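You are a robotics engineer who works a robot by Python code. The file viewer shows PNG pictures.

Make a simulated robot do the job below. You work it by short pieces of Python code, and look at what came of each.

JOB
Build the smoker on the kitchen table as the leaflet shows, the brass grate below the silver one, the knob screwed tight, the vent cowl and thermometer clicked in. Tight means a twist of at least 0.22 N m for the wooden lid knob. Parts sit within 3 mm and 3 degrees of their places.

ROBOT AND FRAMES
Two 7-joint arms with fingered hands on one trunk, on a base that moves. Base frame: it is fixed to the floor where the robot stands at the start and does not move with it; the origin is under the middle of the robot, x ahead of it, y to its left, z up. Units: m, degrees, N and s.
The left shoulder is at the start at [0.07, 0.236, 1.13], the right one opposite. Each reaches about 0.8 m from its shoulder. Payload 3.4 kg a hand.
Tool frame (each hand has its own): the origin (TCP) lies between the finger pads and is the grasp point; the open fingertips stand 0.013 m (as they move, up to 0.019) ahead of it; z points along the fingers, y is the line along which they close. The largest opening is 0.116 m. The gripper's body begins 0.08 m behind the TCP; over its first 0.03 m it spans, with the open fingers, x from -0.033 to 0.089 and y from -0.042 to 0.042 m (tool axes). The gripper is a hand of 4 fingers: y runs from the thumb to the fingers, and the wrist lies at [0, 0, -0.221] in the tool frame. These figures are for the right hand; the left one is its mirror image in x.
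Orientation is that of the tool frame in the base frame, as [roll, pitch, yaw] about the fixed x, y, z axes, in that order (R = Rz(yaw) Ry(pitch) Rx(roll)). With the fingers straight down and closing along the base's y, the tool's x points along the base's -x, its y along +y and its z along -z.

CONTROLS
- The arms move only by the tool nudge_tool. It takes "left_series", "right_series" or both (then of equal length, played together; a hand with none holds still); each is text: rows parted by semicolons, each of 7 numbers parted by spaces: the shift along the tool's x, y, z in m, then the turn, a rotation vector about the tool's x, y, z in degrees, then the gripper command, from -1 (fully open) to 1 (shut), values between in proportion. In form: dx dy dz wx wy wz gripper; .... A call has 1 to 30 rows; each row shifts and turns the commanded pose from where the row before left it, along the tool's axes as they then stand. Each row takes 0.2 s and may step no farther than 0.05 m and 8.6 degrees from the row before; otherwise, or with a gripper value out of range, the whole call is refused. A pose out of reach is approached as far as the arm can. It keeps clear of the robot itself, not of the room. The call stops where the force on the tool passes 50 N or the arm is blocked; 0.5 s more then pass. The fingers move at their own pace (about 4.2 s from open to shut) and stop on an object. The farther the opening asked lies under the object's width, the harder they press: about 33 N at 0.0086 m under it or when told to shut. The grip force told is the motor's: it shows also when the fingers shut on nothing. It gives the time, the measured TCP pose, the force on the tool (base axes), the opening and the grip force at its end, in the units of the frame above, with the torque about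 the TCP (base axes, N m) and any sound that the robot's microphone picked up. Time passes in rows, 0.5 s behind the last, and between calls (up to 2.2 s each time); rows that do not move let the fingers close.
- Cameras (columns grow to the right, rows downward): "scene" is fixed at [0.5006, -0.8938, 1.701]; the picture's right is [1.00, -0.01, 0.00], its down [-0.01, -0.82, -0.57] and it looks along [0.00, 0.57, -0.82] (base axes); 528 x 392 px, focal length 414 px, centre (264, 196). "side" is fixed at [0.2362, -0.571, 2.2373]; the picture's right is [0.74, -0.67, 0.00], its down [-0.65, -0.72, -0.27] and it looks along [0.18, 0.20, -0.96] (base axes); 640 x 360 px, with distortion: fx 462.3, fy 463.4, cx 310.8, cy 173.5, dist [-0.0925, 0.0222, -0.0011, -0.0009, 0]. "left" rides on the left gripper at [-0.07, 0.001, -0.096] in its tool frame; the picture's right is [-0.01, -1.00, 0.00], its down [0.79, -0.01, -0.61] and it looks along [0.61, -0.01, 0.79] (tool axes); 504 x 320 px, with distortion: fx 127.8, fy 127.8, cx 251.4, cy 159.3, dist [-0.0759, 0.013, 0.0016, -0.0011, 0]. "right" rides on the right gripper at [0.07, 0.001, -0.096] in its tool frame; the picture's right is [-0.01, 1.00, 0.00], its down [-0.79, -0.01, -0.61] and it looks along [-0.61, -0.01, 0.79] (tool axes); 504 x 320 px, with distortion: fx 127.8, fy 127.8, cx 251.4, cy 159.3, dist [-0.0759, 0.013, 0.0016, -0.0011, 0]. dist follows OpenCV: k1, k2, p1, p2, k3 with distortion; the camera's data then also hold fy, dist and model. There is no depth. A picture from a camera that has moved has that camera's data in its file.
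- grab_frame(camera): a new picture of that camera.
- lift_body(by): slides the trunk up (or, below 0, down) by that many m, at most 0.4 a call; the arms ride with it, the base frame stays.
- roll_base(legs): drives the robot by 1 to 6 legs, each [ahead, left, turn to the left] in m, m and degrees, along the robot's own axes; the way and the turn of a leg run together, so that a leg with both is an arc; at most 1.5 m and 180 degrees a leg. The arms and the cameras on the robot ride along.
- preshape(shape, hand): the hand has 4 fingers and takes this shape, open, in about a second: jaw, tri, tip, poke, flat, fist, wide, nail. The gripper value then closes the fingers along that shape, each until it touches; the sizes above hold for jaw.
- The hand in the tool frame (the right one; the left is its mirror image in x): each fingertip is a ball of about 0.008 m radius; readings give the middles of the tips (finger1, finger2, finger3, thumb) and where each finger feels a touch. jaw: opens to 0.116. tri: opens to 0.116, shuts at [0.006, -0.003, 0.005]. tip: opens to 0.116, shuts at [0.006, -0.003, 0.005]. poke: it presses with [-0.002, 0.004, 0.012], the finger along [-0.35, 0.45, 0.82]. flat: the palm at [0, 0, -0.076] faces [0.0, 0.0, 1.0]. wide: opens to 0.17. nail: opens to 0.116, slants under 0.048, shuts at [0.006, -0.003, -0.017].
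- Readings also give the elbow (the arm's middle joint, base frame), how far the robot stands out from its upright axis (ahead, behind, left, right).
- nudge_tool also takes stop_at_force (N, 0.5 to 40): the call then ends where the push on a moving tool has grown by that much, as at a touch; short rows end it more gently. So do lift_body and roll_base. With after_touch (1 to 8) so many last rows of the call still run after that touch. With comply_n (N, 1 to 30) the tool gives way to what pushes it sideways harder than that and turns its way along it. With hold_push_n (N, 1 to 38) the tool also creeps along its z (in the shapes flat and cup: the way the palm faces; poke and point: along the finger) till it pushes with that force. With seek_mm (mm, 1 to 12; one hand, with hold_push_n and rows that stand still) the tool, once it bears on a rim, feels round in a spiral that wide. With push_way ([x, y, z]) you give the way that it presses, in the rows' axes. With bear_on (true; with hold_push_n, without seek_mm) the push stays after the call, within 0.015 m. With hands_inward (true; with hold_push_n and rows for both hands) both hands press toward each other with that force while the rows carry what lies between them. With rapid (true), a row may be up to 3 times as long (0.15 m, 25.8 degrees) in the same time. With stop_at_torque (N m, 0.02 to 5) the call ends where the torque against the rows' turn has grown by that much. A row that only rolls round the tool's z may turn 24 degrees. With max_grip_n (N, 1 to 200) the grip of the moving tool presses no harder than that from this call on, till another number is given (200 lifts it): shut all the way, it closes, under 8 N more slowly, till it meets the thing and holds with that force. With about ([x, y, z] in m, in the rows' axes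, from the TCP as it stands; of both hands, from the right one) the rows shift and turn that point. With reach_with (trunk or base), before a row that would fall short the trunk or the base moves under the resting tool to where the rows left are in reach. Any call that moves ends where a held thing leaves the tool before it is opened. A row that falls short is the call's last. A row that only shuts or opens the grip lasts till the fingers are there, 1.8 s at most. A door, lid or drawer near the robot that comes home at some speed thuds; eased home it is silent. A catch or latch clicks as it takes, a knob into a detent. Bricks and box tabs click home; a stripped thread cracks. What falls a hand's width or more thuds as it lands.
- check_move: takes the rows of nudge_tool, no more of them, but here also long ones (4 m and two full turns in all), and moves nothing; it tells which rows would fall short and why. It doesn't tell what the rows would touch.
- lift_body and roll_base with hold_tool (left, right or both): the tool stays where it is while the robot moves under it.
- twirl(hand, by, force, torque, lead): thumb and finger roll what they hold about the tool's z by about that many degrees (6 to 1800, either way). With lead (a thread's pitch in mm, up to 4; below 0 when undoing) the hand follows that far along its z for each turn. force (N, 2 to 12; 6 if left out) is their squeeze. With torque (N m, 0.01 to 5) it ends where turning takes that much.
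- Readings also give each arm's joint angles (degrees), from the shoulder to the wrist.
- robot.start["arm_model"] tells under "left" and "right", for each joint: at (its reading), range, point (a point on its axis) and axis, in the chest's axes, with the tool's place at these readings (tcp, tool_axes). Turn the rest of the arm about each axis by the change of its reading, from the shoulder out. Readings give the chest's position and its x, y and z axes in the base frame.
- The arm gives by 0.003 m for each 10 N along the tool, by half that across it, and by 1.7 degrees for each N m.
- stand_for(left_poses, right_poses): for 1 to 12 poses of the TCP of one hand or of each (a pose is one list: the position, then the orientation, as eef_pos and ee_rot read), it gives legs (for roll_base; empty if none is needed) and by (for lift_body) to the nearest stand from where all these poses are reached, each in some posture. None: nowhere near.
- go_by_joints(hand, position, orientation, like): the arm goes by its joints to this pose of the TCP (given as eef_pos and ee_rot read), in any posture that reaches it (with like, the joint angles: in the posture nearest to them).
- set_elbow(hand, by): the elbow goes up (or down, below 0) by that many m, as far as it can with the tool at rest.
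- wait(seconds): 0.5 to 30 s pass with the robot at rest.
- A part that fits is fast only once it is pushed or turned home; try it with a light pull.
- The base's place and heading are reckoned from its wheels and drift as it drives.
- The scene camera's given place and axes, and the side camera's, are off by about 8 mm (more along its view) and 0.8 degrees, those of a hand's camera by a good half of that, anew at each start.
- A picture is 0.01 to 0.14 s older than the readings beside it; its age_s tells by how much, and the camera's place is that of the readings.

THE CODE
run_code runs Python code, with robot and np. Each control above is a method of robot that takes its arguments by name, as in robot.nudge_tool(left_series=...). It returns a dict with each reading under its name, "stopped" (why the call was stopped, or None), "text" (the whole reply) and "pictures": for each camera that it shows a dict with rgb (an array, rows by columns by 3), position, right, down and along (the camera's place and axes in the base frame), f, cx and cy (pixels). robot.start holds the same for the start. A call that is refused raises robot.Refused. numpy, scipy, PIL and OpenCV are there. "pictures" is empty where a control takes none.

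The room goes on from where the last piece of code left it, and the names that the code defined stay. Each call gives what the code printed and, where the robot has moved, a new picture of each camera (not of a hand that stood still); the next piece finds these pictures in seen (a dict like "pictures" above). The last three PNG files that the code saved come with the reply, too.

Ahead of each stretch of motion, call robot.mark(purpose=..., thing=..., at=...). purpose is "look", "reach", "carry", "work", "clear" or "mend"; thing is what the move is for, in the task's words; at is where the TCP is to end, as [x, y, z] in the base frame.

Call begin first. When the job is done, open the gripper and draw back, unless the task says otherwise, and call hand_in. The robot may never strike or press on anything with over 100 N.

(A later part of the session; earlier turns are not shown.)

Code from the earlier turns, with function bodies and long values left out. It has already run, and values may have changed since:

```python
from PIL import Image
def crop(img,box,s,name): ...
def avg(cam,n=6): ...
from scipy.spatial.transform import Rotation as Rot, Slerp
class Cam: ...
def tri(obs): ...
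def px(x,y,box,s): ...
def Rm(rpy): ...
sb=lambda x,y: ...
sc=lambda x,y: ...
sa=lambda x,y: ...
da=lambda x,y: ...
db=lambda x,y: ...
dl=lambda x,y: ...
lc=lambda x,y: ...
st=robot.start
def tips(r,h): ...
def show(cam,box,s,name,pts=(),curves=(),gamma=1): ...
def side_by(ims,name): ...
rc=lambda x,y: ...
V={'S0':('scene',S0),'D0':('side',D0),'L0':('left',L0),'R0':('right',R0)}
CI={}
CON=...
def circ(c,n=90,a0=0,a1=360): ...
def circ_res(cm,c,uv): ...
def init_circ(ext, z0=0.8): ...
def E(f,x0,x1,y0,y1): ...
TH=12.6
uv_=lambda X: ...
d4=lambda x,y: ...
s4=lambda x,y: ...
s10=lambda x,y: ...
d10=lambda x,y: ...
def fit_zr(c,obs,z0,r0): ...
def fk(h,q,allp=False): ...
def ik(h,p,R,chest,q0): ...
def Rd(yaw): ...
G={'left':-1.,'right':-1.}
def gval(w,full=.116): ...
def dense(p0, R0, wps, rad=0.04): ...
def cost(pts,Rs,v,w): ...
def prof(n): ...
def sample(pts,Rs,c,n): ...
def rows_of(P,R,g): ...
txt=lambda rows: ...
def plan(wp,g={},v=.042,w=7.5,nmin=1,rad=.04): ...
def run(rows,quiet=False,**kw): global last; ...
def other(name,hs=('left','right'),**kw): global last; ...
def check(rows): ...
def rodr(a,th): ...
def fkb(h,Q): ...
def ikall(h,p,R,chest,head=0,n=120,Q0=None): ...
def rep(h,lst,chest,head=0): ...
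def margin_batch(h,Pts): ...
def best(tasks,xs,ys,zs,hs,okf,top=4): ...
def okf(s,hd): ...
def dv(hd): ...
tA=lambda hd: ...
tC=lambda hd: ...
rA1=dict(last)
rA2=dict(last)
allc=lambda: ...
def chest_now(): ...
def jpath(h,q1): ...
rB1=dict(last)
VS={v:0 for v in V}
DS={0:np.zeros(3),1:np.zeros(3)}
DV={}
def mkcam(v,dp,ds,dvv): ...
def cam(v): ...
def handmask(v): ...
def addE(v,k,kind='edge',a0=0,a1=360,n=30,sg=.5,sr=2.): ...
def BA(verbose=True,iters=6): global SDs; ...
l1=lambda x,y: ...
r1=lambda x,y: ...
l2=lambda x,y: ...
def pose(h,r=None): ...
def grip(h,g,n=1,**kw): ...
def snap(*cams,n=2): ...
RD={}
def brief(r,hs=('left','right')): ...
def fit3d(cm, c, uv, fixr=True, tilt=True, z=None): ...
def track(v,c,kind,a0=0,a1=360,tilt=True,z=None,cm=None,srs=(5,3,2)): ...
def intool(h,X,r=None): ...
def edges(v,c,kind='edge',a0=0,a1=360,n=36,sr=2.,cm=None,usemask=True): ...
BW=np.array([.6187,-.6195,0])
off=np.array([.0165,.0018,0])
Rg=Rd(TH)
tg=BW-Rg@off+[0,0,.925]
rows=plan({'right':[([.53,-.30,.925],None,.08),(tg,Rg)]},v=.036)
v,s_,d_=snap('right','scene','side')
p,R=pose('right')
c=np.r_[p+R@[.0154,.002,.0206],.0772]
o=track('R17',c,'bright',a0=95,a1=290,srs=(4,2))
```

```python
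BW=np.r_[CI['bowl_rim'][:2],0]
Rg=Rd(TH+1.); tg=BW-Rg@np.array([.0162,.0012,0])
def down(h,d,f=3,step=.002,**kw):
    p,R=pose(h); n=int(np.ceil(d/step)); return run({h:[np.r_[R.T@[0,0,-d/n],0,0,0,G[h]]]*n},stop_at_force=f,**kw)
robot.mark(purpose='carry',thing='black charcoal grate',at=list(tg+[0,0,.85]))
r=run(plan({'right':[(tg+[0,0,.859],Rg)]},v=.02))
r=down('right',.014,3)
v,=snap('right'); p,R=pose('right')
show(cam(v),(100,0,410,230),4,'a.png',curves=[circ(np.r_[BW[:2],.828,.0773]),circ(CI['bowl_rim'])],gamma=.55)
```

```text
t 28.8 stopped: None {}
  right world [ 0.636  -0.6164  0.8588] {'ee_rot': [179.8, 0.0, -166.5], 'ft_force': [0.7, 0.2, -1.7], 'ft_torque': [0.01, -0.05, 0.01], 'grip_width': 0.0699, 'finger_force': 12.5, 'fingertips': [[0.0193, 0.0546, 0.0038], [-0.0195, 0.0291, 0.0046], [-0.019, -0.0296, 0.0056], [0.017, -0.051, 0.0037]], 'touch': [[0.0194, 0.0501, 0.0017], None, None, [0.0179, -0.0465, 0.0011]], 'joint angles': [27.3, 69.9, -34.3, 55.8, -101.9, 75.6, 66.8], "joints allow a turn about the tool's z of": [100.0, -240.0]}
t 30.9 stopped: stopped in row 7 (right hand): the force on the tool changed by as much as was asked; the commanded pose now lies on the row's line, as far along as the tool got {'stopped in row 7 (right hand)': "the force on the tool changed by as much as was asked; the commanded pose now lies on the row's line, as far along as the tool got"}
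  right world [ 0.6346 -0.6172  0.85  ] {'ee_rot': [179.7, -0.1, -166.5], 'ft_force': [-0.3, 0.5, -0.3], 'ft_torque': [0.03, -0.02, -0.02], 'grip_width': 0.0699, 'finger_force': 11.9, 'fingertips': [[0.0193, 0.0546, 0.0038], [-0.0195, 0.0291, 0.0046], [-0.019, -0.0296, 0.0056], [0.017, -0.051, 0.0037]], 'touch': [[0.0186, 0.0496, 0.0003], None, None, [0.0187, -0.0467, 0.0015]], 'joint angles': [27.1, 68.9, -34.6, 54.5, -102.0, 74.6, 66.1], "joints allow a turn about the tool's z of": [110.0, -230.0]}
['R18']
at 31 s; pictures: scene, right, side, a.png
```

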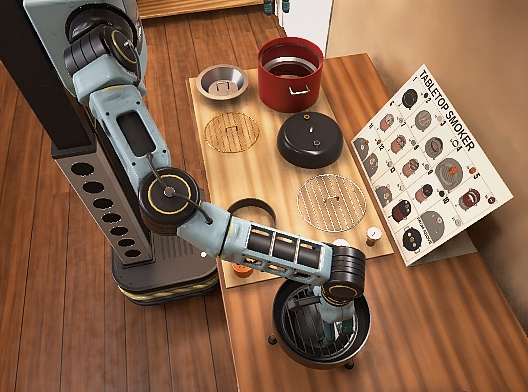

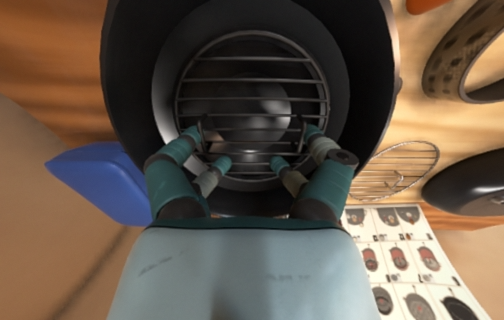

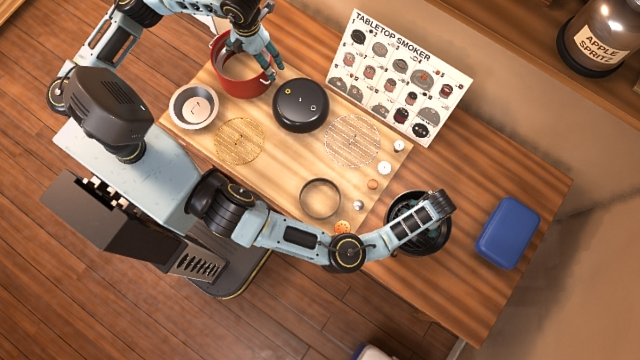

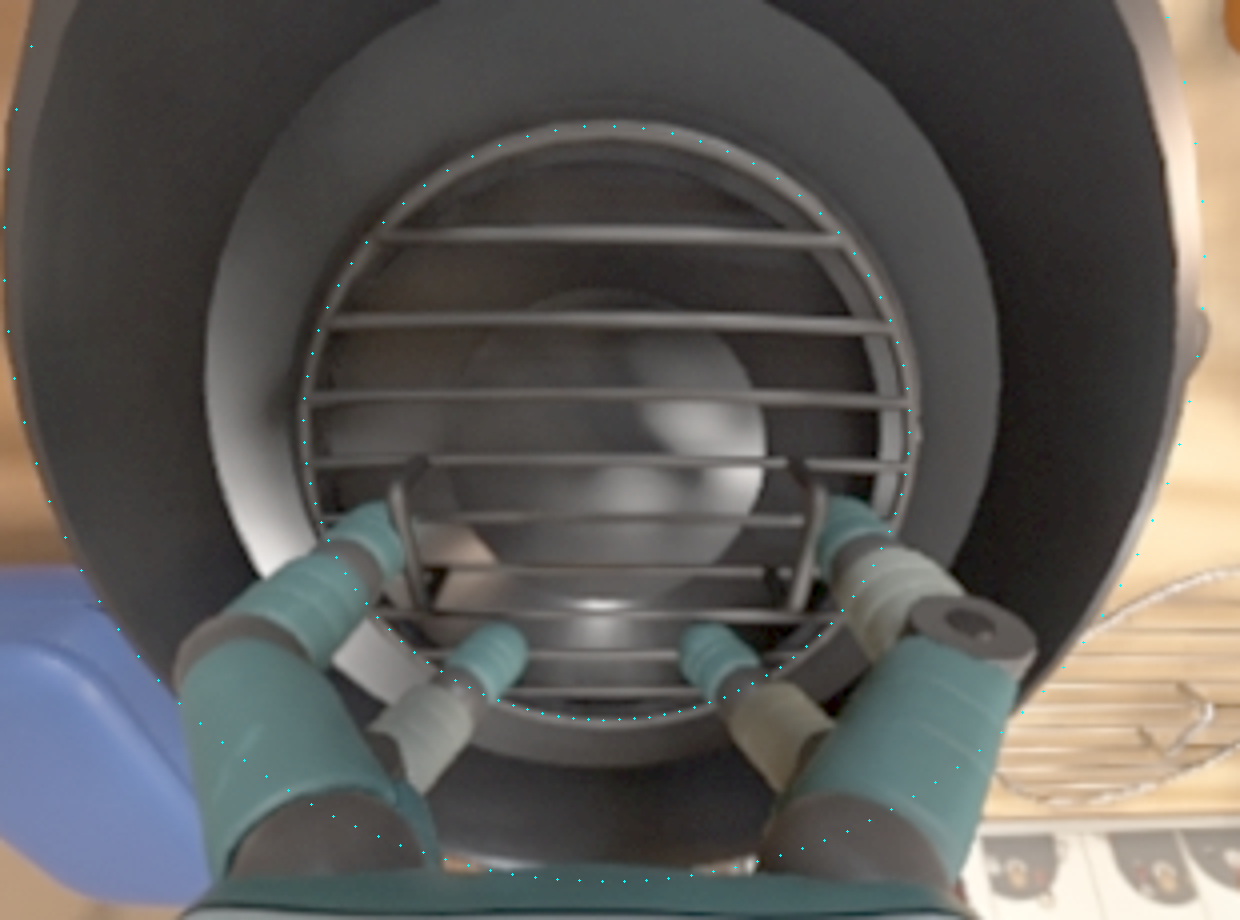

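```python
robot.mark(purpose='clear',thing='black charcoal grate',at=[0.63,-0.61,0.92])
r=grip('right',-1.,2)
assert r['right_grip_width']>.105 and 'right_touch' not in r
robot.mark(purpose='reach',thing='charcoal ring',at=[0.465,-0.355,0.78])
p,R=pose('right')
r=run(plan({'right':[(p+[0,0,.075],None,.045),([.51,-.43,.915],None,.06),([.4652,-.3548,.83],Rd(TH))]}))
r=other('preshape',hs=['right'],shape='wide',hand='right')
v,s_,d_=snap('right','scene','side')
gpl=np.r_[BW[:2],.828,.0773]
show(cam(v),(100,0,410,230),4,'a.png',curves=[circ(CI['ring_top']),circ(CI['ring_bot'])],gamma=.7)
side_by([show(cam(s_),(265,260,380,375),7,None,curves=[circ(gpl,30),circ(CI['bowl_rim'],30)],gamma=.6),show(cam(d_),(378,183,460,265),9,None,curves=[circ(gpl,30),circ(CI['bowl_rim'],30)],gamma=.6)],'b.png')
```

```text
t 32.2 stopped: None {}
  right world [ 0.6339 -0.6172  0.8501] {'ee_rot': [179.8, -0.1, -166.5], 'ft_force': [-0.5, 1.1, -0.2], 'mean force': [0.06, 0.15, -0.04], 'ft_torque': [0.0, 0.0, 0.04], 'grip_width': 0.1156, 'finger_force': 0.1, 'fingertips': [[0.0194, 0.0658, 0.0058], [-0.0191, 0.0661, 0.0037], [-0.0188, -0.0662, 0.004], [0.0179, -0.0659, 0.005]], 'joint angles': [27.3, 68.7, -34.7, 54.2, -102.3, 74.6, 66.0], "joints allow a turn about the tool's z of": [110.0, -230.0]}
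t 35.9 stopped: None {}
  right world [ 0.4652 -0.3541  0.8287] {'ee_rot': [180.0, -0.1, -167.3], 'ft_force': [-0.7, 0.1, 0.5], 'ft_torque': [0.04, -0.02, 0.0], 'grip_width': 0.1157, 'finger_force': 0.0, 'fingertips': [[0.0194, 0.0658, 0.0058], [-0.0191, 0.0661, 0.0037], [-0.0188, -0.0662, 0.004], [0.0179, -0.0659, 0.005]], 'joint angles': [3.0, 83.9, -42.9, 126.2, -121.3, 63.2, 136.4], "joints allow a turn about the tool's z of": [30.0, -310.0]}
t 36.8 stopped: None {}
  right world [ 0.4652 -0.3541  0.8286] {'ee_rot': [180.0, -0.1, -167.3], 'ft_force': [-0.1, -0.5, 0.3], 'ft_torque': [-0.01, 0.0, 0.01], 'grip_width': 0.1695, 'finger_force': 0.0, 'fingertips': [[0.0184, 0.0943, -0.0131], [-0.0193, 0.0931, -0.0127], [-0.0188, -0.0944, -0.013], [0.018, -0.0942, -0.0129]], 'joint angles': [3.0, 83.8, -42.9, 126.2, -121.4, 63.2, 136.5]}
['R19', 'S19', 'D19']
at 37 s; pictures: scene, right, side, a.png, b.png
```

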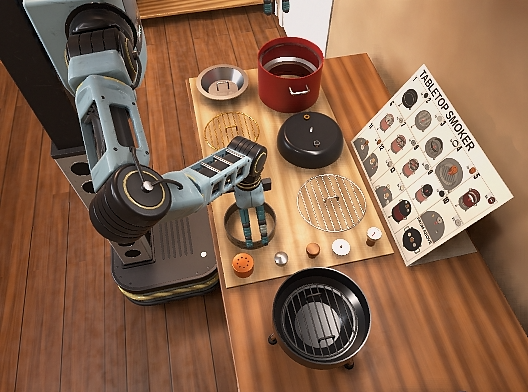

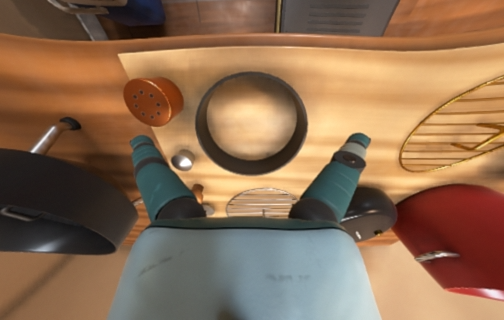

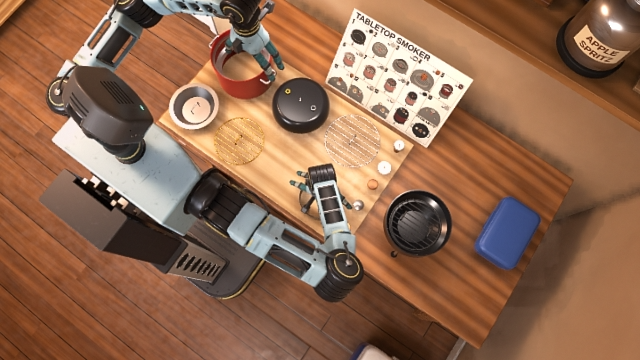

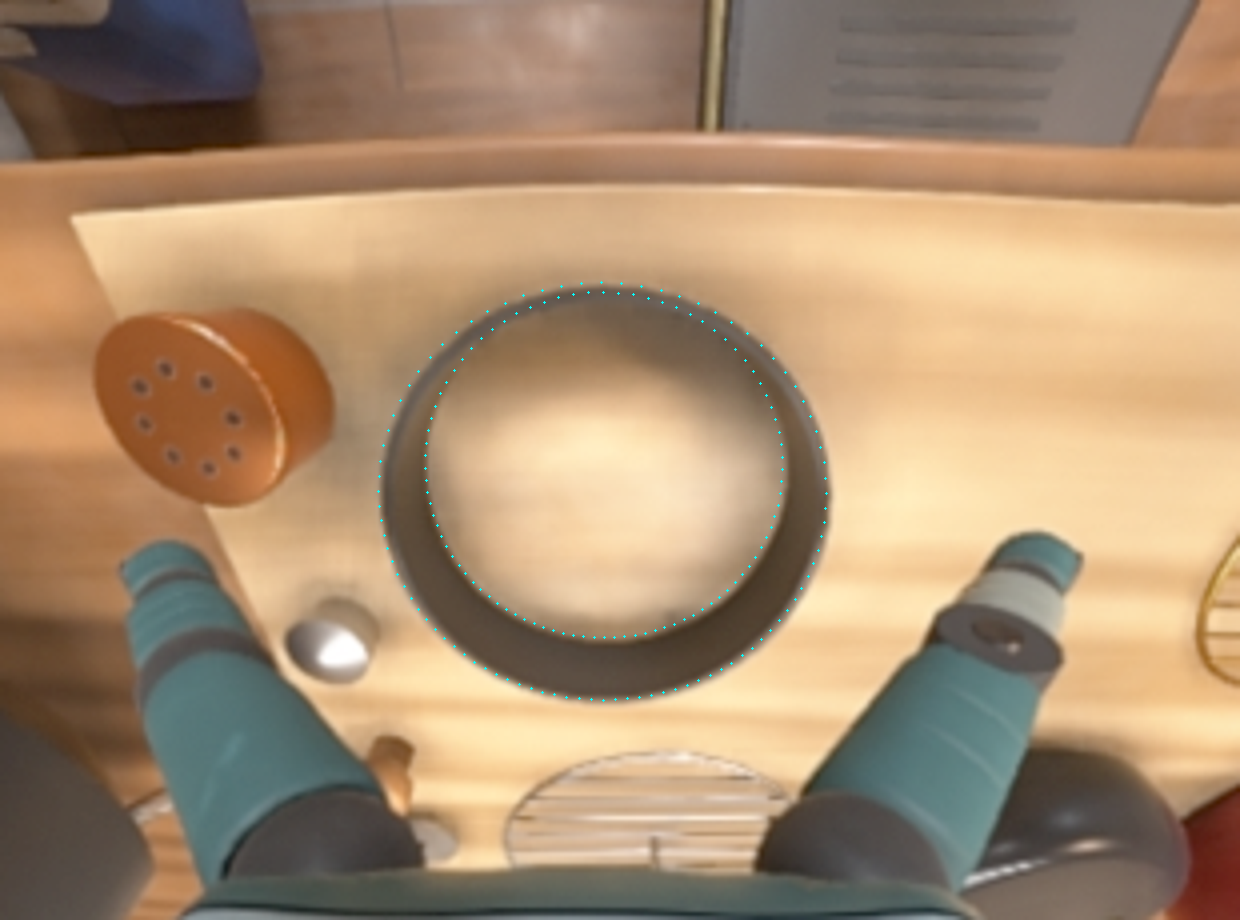

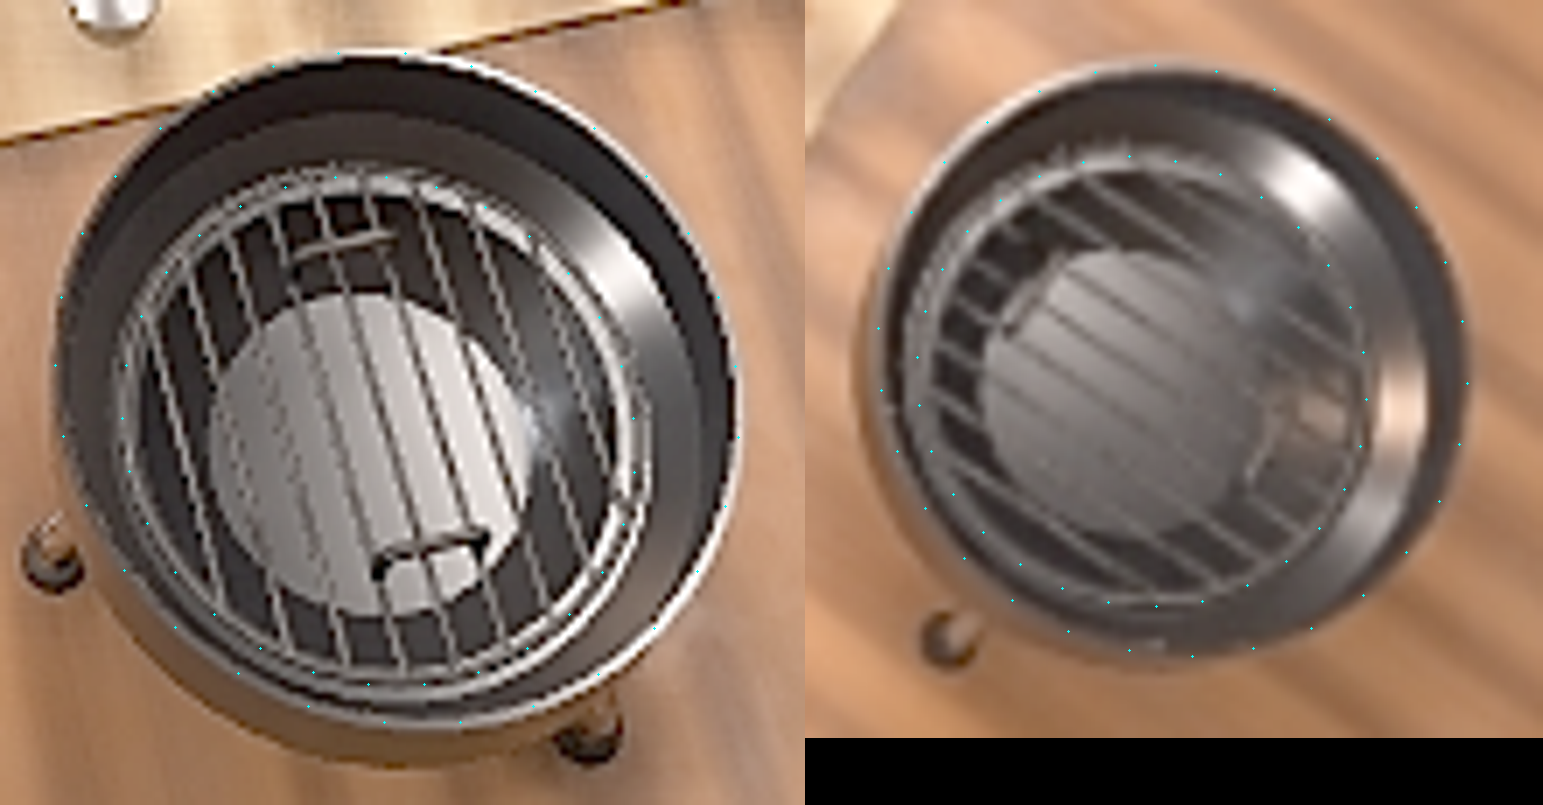

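```python
G['right']=-1
o=track('R19',CI['ring_top'],'out+',srs=(2,2)); print(o,intool('right',o[0]))
tg=np.r_[(o[0][:2]+CI['ring_top'][:2])/2,.786]
robot.mark(purpose='reach',thing='charcoal ring',at=list(tg))
r=run(plan({'right':[(tg,Rd(TH))]},{'right':gval(.138,.17)},v=.011))
assert not r['stopped']
r=grip('right',1.,2,max_grip_n=14)
v,=snap('right'); o=track(v,CI['ring_top'],'out+',srs=(3,2)); print(o,intool('right',o[0]))
show(cam(v),(100,0,410,230),4,'a.png',curves=[circ(np.r_[o[0],.0662])],gamma=.7)
```

```text
(array([ 0.4654, -0.3537,  0.7963]), array([0.4075, 0.354 ]), np.float64(0.09512102061365324)) [-0.0004  0.0004  0.0323]
t 38.7 stopped: None {}
  right world [ 0.4656 -0.3552  0.7872] {'ee_rot': [180.0, 0.4, -167.4], 'ft_force': [-0.2, -0.8, -0.2], 'ft_torque': [0.01, -0.01, 0.01], 'grip_width': 0.1377, 'finger_force': 0.0, 'fingertips': [[0.0188, 0.0763, -0.0017], [-0.0189, 0.0765, -0.0017], [-0.0191, -0.0772, -0.0024], [0.0183, -0.0775, -0.0019]], 'joint angles': [1.6, 76.8, -45.3, 119.4, -127.2, 61.5, 134.9], "joints allow a turn about the tool's z of": [40.0, -310.0]}
t 39.9 stopped: None {}
  right world [ 0.4659 -0.3557  0.7886] {'ee_rot': [179.8, 0.3, -167.4], 'ft_force': [-0.4, -0.1, 4.3], 'mean force': [0.2, -0.3, 2.15], 'ft_torque': [0.1, 0.05, 0.04], 'grip_width': 0.1277, 'finger_force': 13.9, 'fingertips': [[0.0189, 0.0724, 0.0003], [-0.019, 0.0721, 0.0021], [-0.0185, -0.0702, 0.0024], [0.0191, -0.0703, 0.0016]], 'touch': [[0.0183, 0.0637, -0.0068], [-0.0181, 0.0639, -0.0064], [-0.0184, -0.0635, -0.0075], [0.0183, -0.0632, -0.0068]], 'joint angles': [1.7, 77.1, -45.2, 119.5, -126.8, 61.4, 134.7], "joints allow a turn about the tool's z of": [40.0, -310.0]}
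['R20']
(array([ 0.4641, -0.354 ,  0.7957]), array([-0.0708,  0.1582]), np.float64(0.12249388065477262)) [ 0.0013  0.0021 -0.0071]
at 40 s; pictures: scene, right, side, a.png
```

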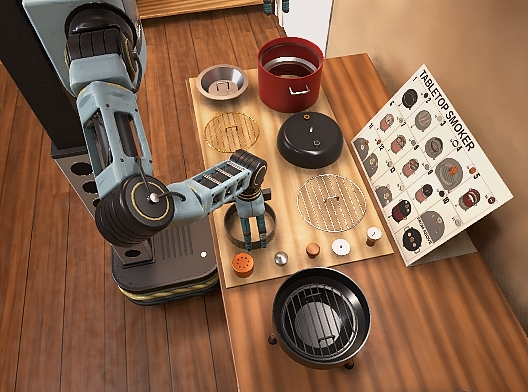

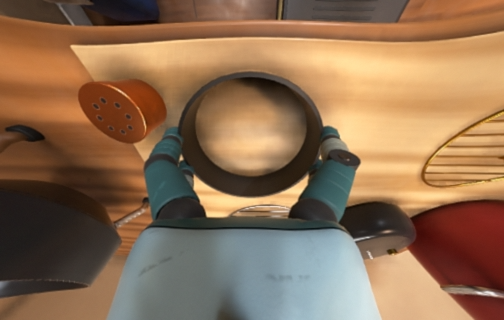

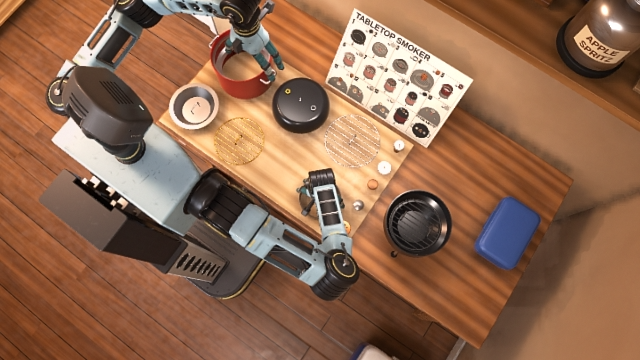

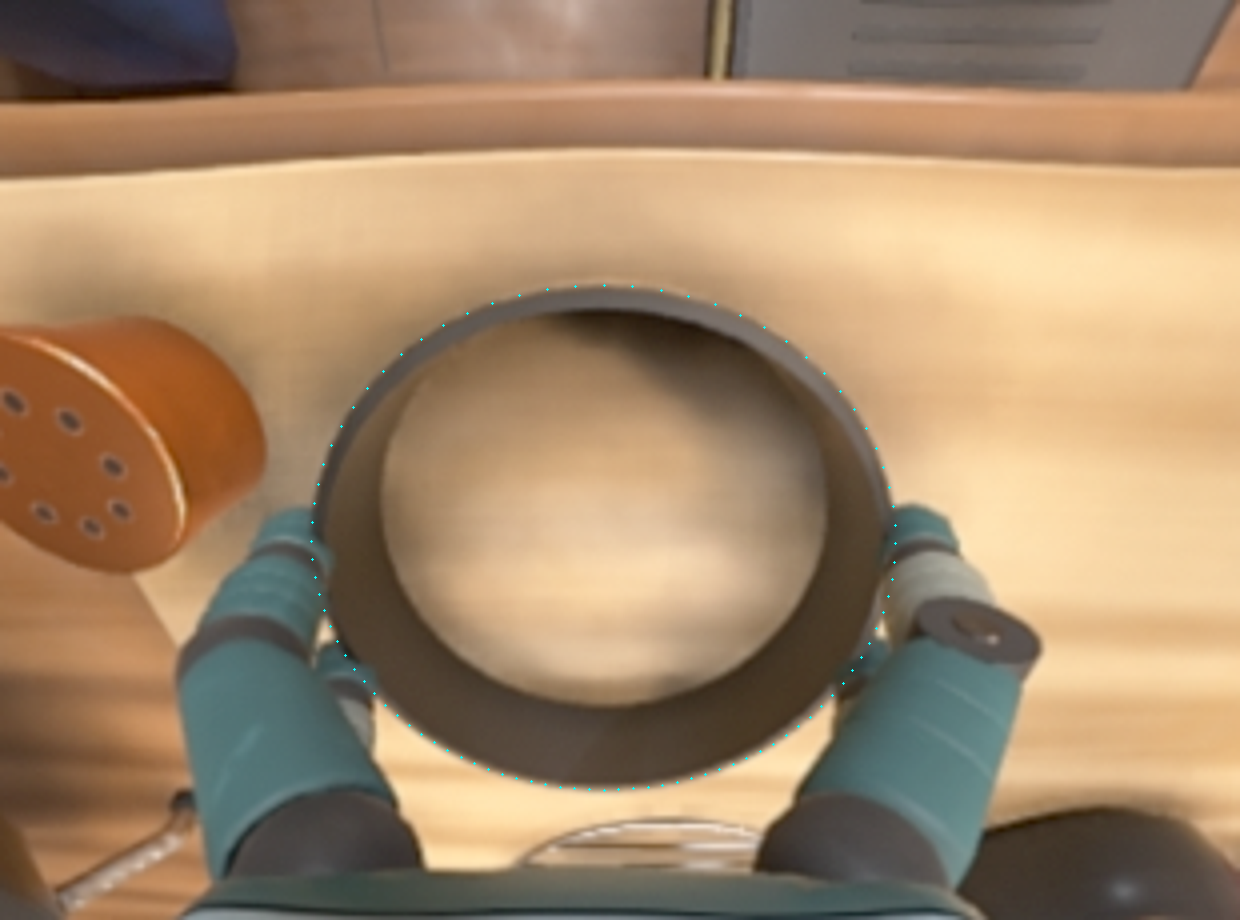

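```python
robot.mark(purpose='carry',thing='charcoal ring',at=list(BW+[0,0,.858]))
p,R=pose('right')
rows=plan({'right':[(p+[0,0,.075],None,.04),([.55,-.46,.93],None,.06),(BW+[0,0,.93],Rd(TH))]},v=.034); check(rows)
r=run(rows)
v,=snap('right'); p,R=pose('right'); c=np.r_[p+R@[.001,.002,-.007],.0662]
show(cam(v),(100,0,410,230),4,'a.png',curves=[circ(c),circ(CI['bowl_rim']),circ(gpl)],gamma=.6)
```

```text
14 rows: every row is in reach
right fingertips at the last pose, as now bent (base frame): [[0.584, -0.554, 0.928], [0.621, -0.546, 0.927], [0.652, -0.685, 0.927], [0.615, -0.694, 0.927]]
t 43.1 stopped: None {}
  right world [ 0.6173 -0.6194  0.9289] {'ee_rot': [179.9, -0.1, -167.3], 'ft_force': [-0.2, 0.4, -1.9], 'ft_torque': [-0.01, -0.03, 0.0], 'grip_width': 0.1278, 'finger_force': 14.5, 'fingertips': [[0.0189, 0.0724, 0.0003], [-0.019, 0.0721, 0.0021], [-0.0185, -0.0702, 0.0024], [0.0188, -0.0721, 0.0021]], 'touch': [[0.0172, 0.0643, -0.0052], [-0.0181, 0.0642, -0.0058], [-0.0179, -0.0632, -0.007], [0.0179, -0.063, -0.0074]], 'joint angles': [16.6, 83.8, -27.0, 70.6, -92.4, 78.2, 73.1], "joints allow a turn about the tool's z of": [100.0, -240.0]}
['R21']
at 43 s; pictures: scene, right, side, a.png
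```

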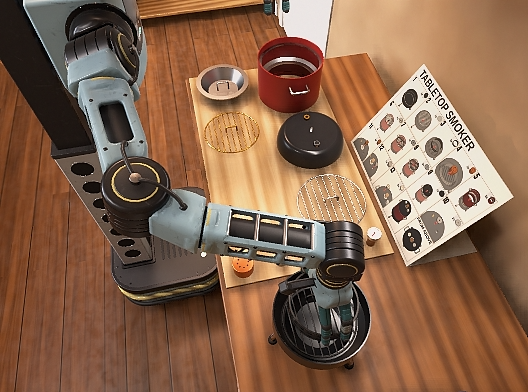

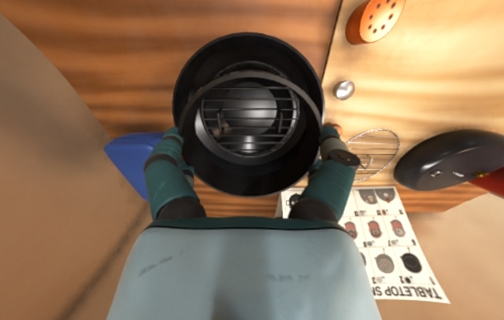

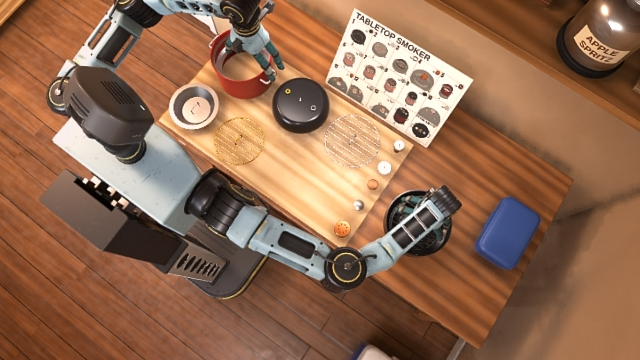

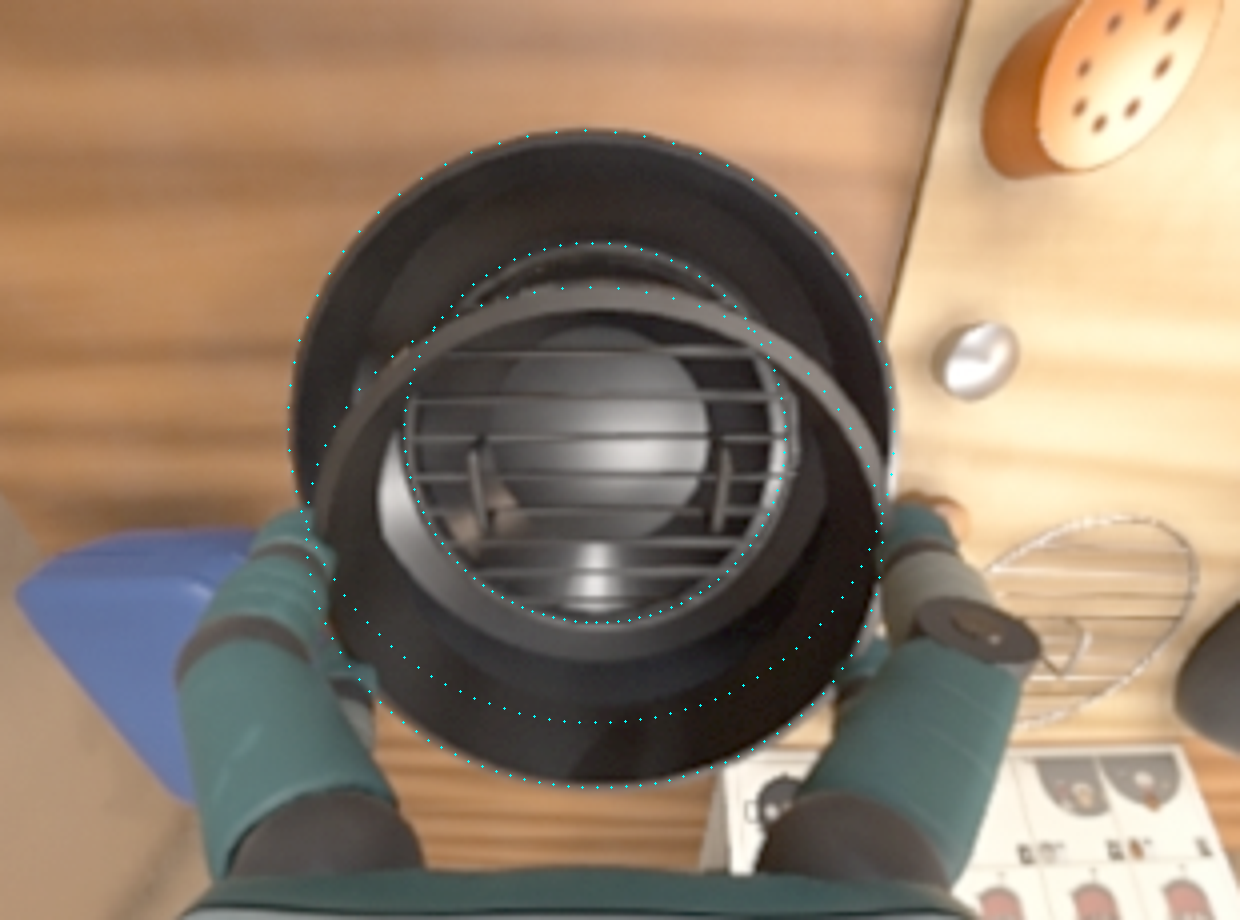

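```python
RD.update({'R0':st,'L0':st,'R1':rA1,'L1':rA1,'R2':rA2,'L2':rA2,'R3':rB1})
def mount(h):
    ps=[];Rs=[]
    for v in RD:
        if V[v][0]==h:
            c=Cam(V[v][1]); p=np.array(RD[v][h+'_eef_pos']);R=Rm(RD[v][h+'_ee_rot']); ps.append(R.T@(c.pos-p)); Rs.append(R.T@c.M.T)
    print(np.std(ps,0)); return np.median(ps,0),Rot.from_matrix(np.array(Rs)).mean().as_matrix()
MT={h:mount(h) for h in('left','right')}; print(MT['left'][0],MT['right'][0])
def vpose(v):
    h=V[v][0]; c=mkcam(v,np.zeros(6),DS[VS[v]],DV.get(v,np.zeros(6))); R=c.M.T@MT[h][1].T; return c.pos-R@MT[h][0],R
def int_(v,X): p,R=vpose(v); return R.T@(np.asarray(X)[:3]-p)
Rg=Rd(TH); tg=BW-Rg@np.array([.0013,.002,0])
r=run(plan({'right':[(tg+[0,0,.866],Rg)]},v=.02))
v,=snap('right'); p,R=vpose(v); c=np.r_[p+R@[.001,.002,-.007],.0662]
ob=track(v,CI['bowl_rim'],'out+',srs=(3,2)); orr=track(v,c,'out-',a0=100,a1=285,srs=(3,2),tilt=False); print(p,ob,orr)
show(cam(v),(100,0,410,230),4,'a.png',curves=[circ(np.r_[orr[0],.0662]),circ(np.r_[ob[0],.0982])],gamma=.6)
```

```text
[0.0008 0.0002 0.0005]
[0.0009 0.001  0.0008]
[-0.0699 -0.     -0.0949] [ 0.0686  0.0008 -0.0965]
t 44.8 stopped: None {}
  right world [ 0.6207 -0.6222  0.866 ] {'ee_rot': [180.0, -0.1, -167.3], 'ft_force': [0.5, -0.3, -1.9], 'ft_torque': [0.0, -0.03, -0.02], 'grip_width': 0.1283, 'finger_force': 14.2, 'fingertips': [[0.0189, 0.0724, 0.0003], [-0.0181, 0.0719, 0.0013], [-0.0185, -0.0702, 0.0024], [0.0188, -0.0721, 0.0021]], 'touch': [[0.0184, 0.0642, -0.0059], [-0.018, 0.0641, -0.0053], [-0.0179, -0.0629, -0.0065], [0.0173, -0.0639, -0.0065]], 'joint angles': [19.5, 73.9, -29.4, 61.2, -99.4, 74.7, 69.2], "joints allow a turn about the tool's z of": [100.0, -240.0]}
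['R22']
[ 0.6212 -0.6228  0.8662] (array([ 0.6177, -0.6201,  0.8764]), array([0.3429, 0.3215]), np.float64(0.09475702675947051)) (array([ 0.6193, -0.6219,  0.875 ]), array([ 0., -0.]), np.float64(0.07480671406509543))
at 45 s; pictures: scene, right, side, a.png
```

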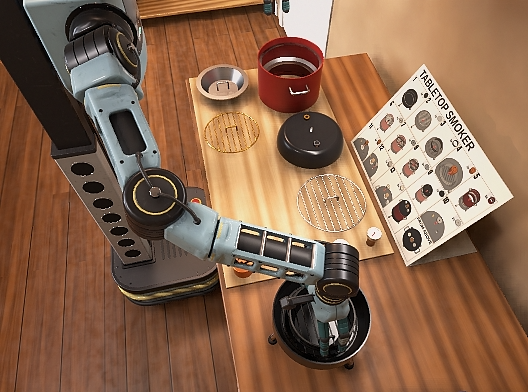

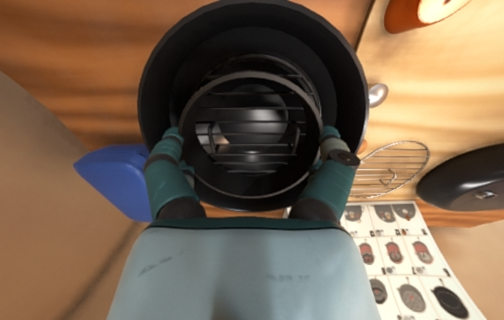

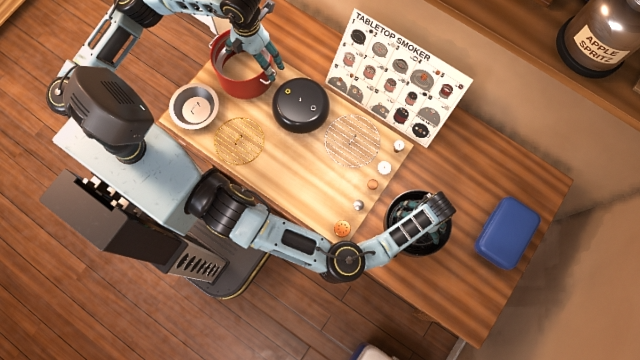

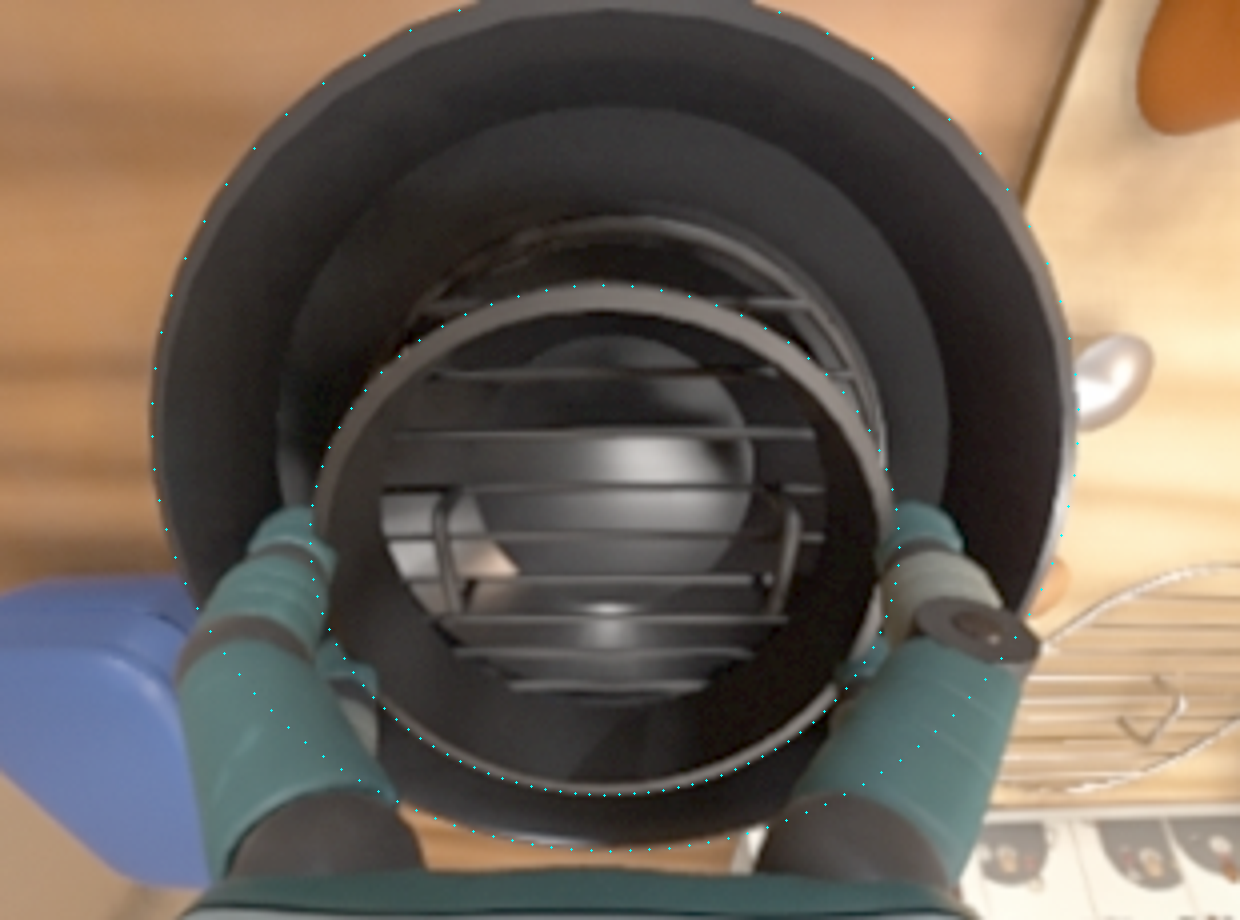

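```python
MT={'left':(np.array([-.07,.001,-.096]),MT['left'][1]),'right':(np.array([.07,.001,-.096]),MT['right'][1])}
orr=track(v,np.r_[orr[0],.0662],'out-',srs=(2,1.5)); ob=track(v,CI['bowl_rim'],'out+',a0=80,a1=300,srs=(2,1.5)); print(orr,ob)
d=ob[0]-orr[0]; d[2]=0; print(d)
def rel(h,ds,**kw):
    p,R=pose(h); return run({h:[np.r_[R.T@np.array(d,float),0,0,0,G[h]] for d in ds]},**kw)
r=rel('right',[d/2-[0,0,.002]]*2+[[0,0,-.002]]*5,stop_at_force=4)
v,=snap('right'); p,R=vpose(v); c=np.r_[p+R@[.001,.002,-.008],.0662]
ob=track(v,CI['bowl_rim'],'out+',a0=80,a1=300,srs=(3,2)); orr=track(v,c,'out-',srs=(3,2,1.5)); print(p,ob,orr)
show(cam(v),(100,0,410,230),4,'a.png',curves=[circ(np.r_[orr[0],.0662]),circ(np.r_[ob[0],.0982])],gamma=.6)
```

```text
(array([ 0.6193, -0.622 ,  0.8745]), array([-0.2929,  0.1822]), np.float64(0.08473588152505679)) (array([ 0.6174, -0.6205,  0.8766]), array([-0.2088, -0.035 ]), np.float64(0.05846683825089238))
[-0.0019  0.0015  0.    ]
t 46.5 stopped: stopped in row 6 (right hand): the force on the tool changed by as much as was asked; the commanded pose now lies on the row's line, as far along as the tool got {'stopped in row 6 (right hand)': "the force on the tool changed by as much as was asked; the commanded pose now lies on the row's line, as far along as the tool got"}
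  right world [ 0.6185 -0.6197  0.8605] {'ee_rot': [179.9, -0.1, -167.3], 'ft_force': [-0.3, 0.9, -0.4], 'ft_torque': [0.03, 0.01, 0.0], 'grip_width': 0.1282, 'finger_force': 13.7, 'fingertips': [[0.0189, 0.0724, 0.0003], [-0.0181, 0.0719, 0.0013], [-0.0185, -0.0702, 0.0024], [0.0188, -0.0721, 0.0021]], 'touch': [[0.0175, 0.0637, -0.0057], [-0.0177, 0.064, -0.006], [-0.0183, -0.0639, -0.0071], [0.0174, -0.0634, -0.0072]], 'joint angles': [18.4, 73.9, -29.6, 61.6, -99.0, 73.6, 69.5], "joints allow a turn about the tool's z of": [100.0, -240.0]}
['R23']
[ 0.6204 -0.621   0.859 ] (array([ 0.618 , -0.6209,  0.8755]), array([0.0787, 0.1286]), np.float64(0.060478270537026035)) (array([ 0.6172, -0.6204,  0.8668]), array([-0.3333,  0.1577]), np.float64(0.04894930176317647))
at 46 s; pictures: scene, right, side, a.png
```

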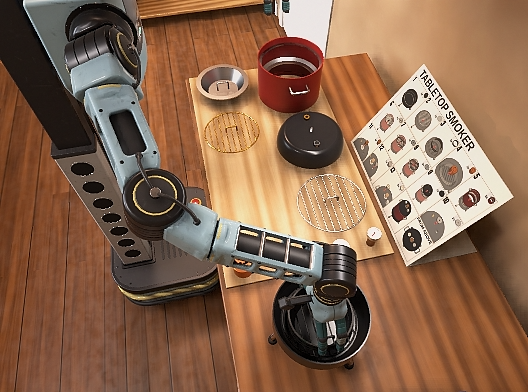

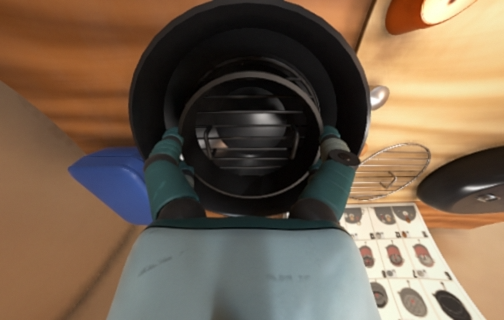

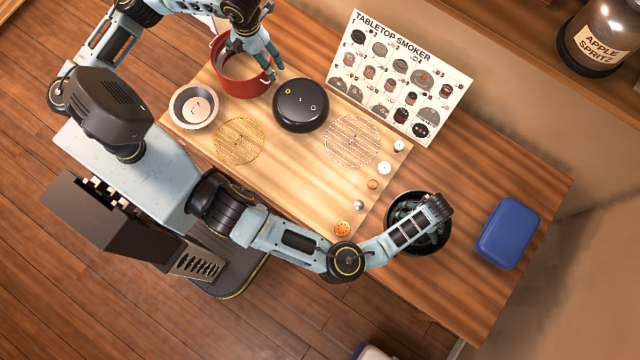

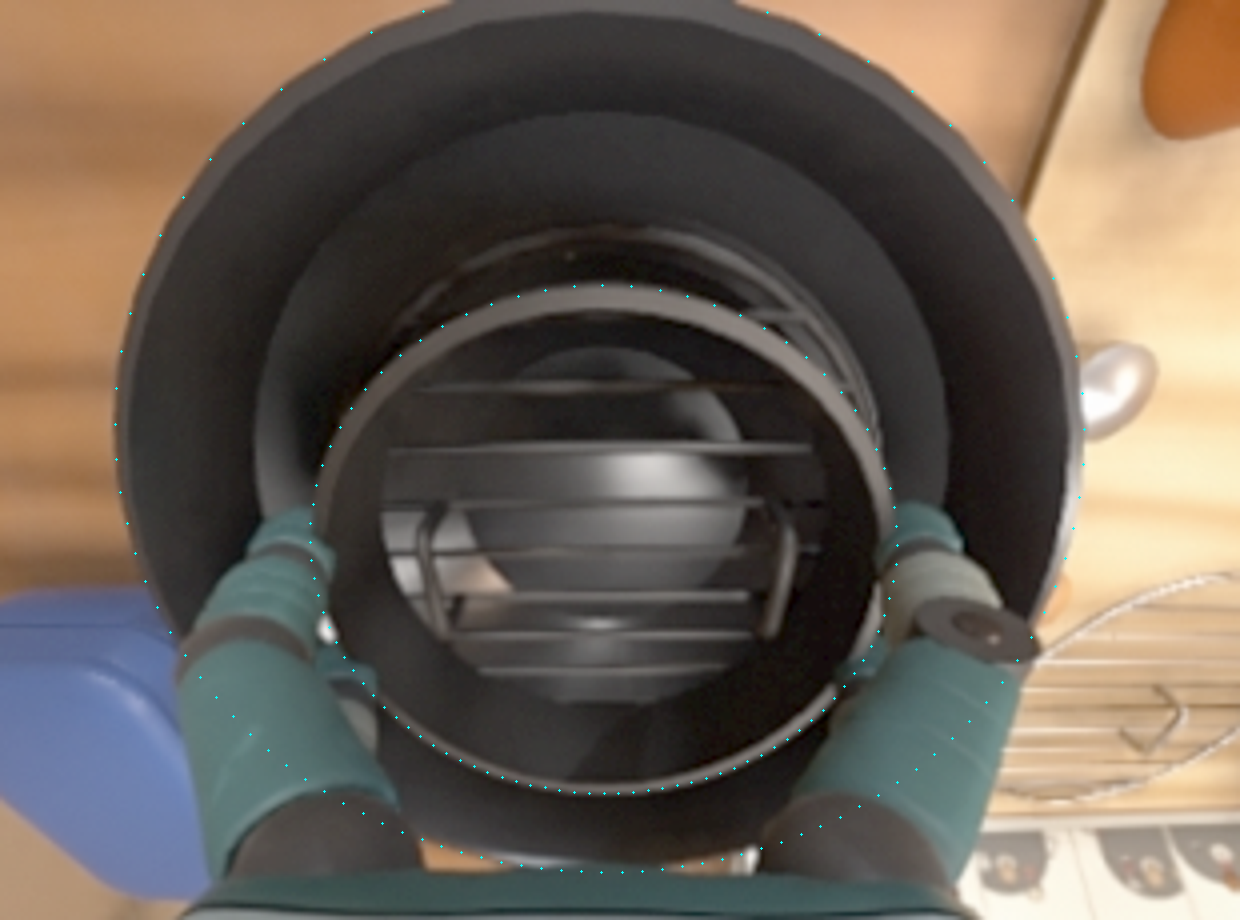

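```python
robot.mark(purpose='clear',thing='charcoal ring',at=list(BW+[0,0,.92]))
r=grip('right',gval(.139,.17),1)
assert .133<r['right_grip_width']<.145 and 'right_touch' not in r
bx=np.r_[CI['box_top'][:2],0]
robot.mark(purpose='reach',thing='copper smoke box',at=list(bx+[0,0,.788]))
p,R=pose('right')
rows=plan({'right':[(p+[0,0,.06],None,.035),(bx+[.03,-.025,.912],None,.05),(bx+[0,0,.825],Rd(TH))]},v=.034)
for rw in rows['right'][3:]: rw[6]=gval(.06,.17)
r=run(rows)
v,s_,d_=snap('right','scene','side')
rpl=np.r_[BW[:2],.867,.0662]
o=track(v,CI['box_top'],'edge',srs=(3,2),tilt=False,z=CI['box_top'][2]); print(o,int_(v,o[0]))
show(cam(v),(100,0,410,230),4,'a.png',curves=[circ(CI['box_top'],30)],gamma=.7)
side_by([show(cam(s_),(265,260,380,375),7,None,curves=[circ(rpl,30),circ(CI['bowl_rim'],30)],gamma=.6),show(cam(d_),(378,183,460,265),9,None,curves=[circ(rpl,30),circ(CI['bowl_rim'],30)],gamma=.6)],'b.png')
```

```text
t 48.0 stopped: None {}
  right world [ 0.6204 -0.6191  0.8598] {'ee_rot': [-179.8, 0.0, -167.3], 'ft_force': [-0.5, -0.2, -0.7], 'mean force': [-0.11, -0.09, -0.05], 'ft_torque': [0.03, -0.01, 0.02], 'grip_width': 0.1387, 'finger_force': 0.1, 'fingertips': [[0.0188, 0.0773, -0.002], [-0.0189, 0.0783, -0.002], [-0.0185, -0.0773, -0.0019], [0.0188, -0.0763, -0.002]], 'joint angles': [18.6, 73.7, -29.7, 61.5, -99.3, 73.6, 69.6], "joints allow a turn about the tool's z of": [100.0, -240.0]}
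t 51.0 stopped: None {}
  right world [ 0.4517 -0.4738  0.8257] {'ee_rot': [-179.8, -0.1, -167.8], 'ft_force': [0.0, -0.6, -0.6], 'ft_torque': [0.0, 0.01, -0.01], 'grip_width': 0.0593, 'finger_force': 0.0, 'fingertips': [[0.0198, 0.0368, 0.0038], [-0.0187, 0.0367, 0.0053], [-0.0194, -0.0377, 0.0041], [0.0191, -0.038, 0.0045]], 'joint angles': [-4.7, 105.4, -49.7, 119.2, -105.7, 35.6, 121.2], "joints allow a turn about the tool's z of": [50.0, -360.0]}
['R24', 'S24', 'D24']
(array([ 0.4507, -0.4719,  0.7943]), array([-0.0001, -0.    ]), np.float64(0.6500656857510185)) [0.0003 0.0023 0.0313]
at 51 s; pictures: scene, right, side, a.png, b.png
```

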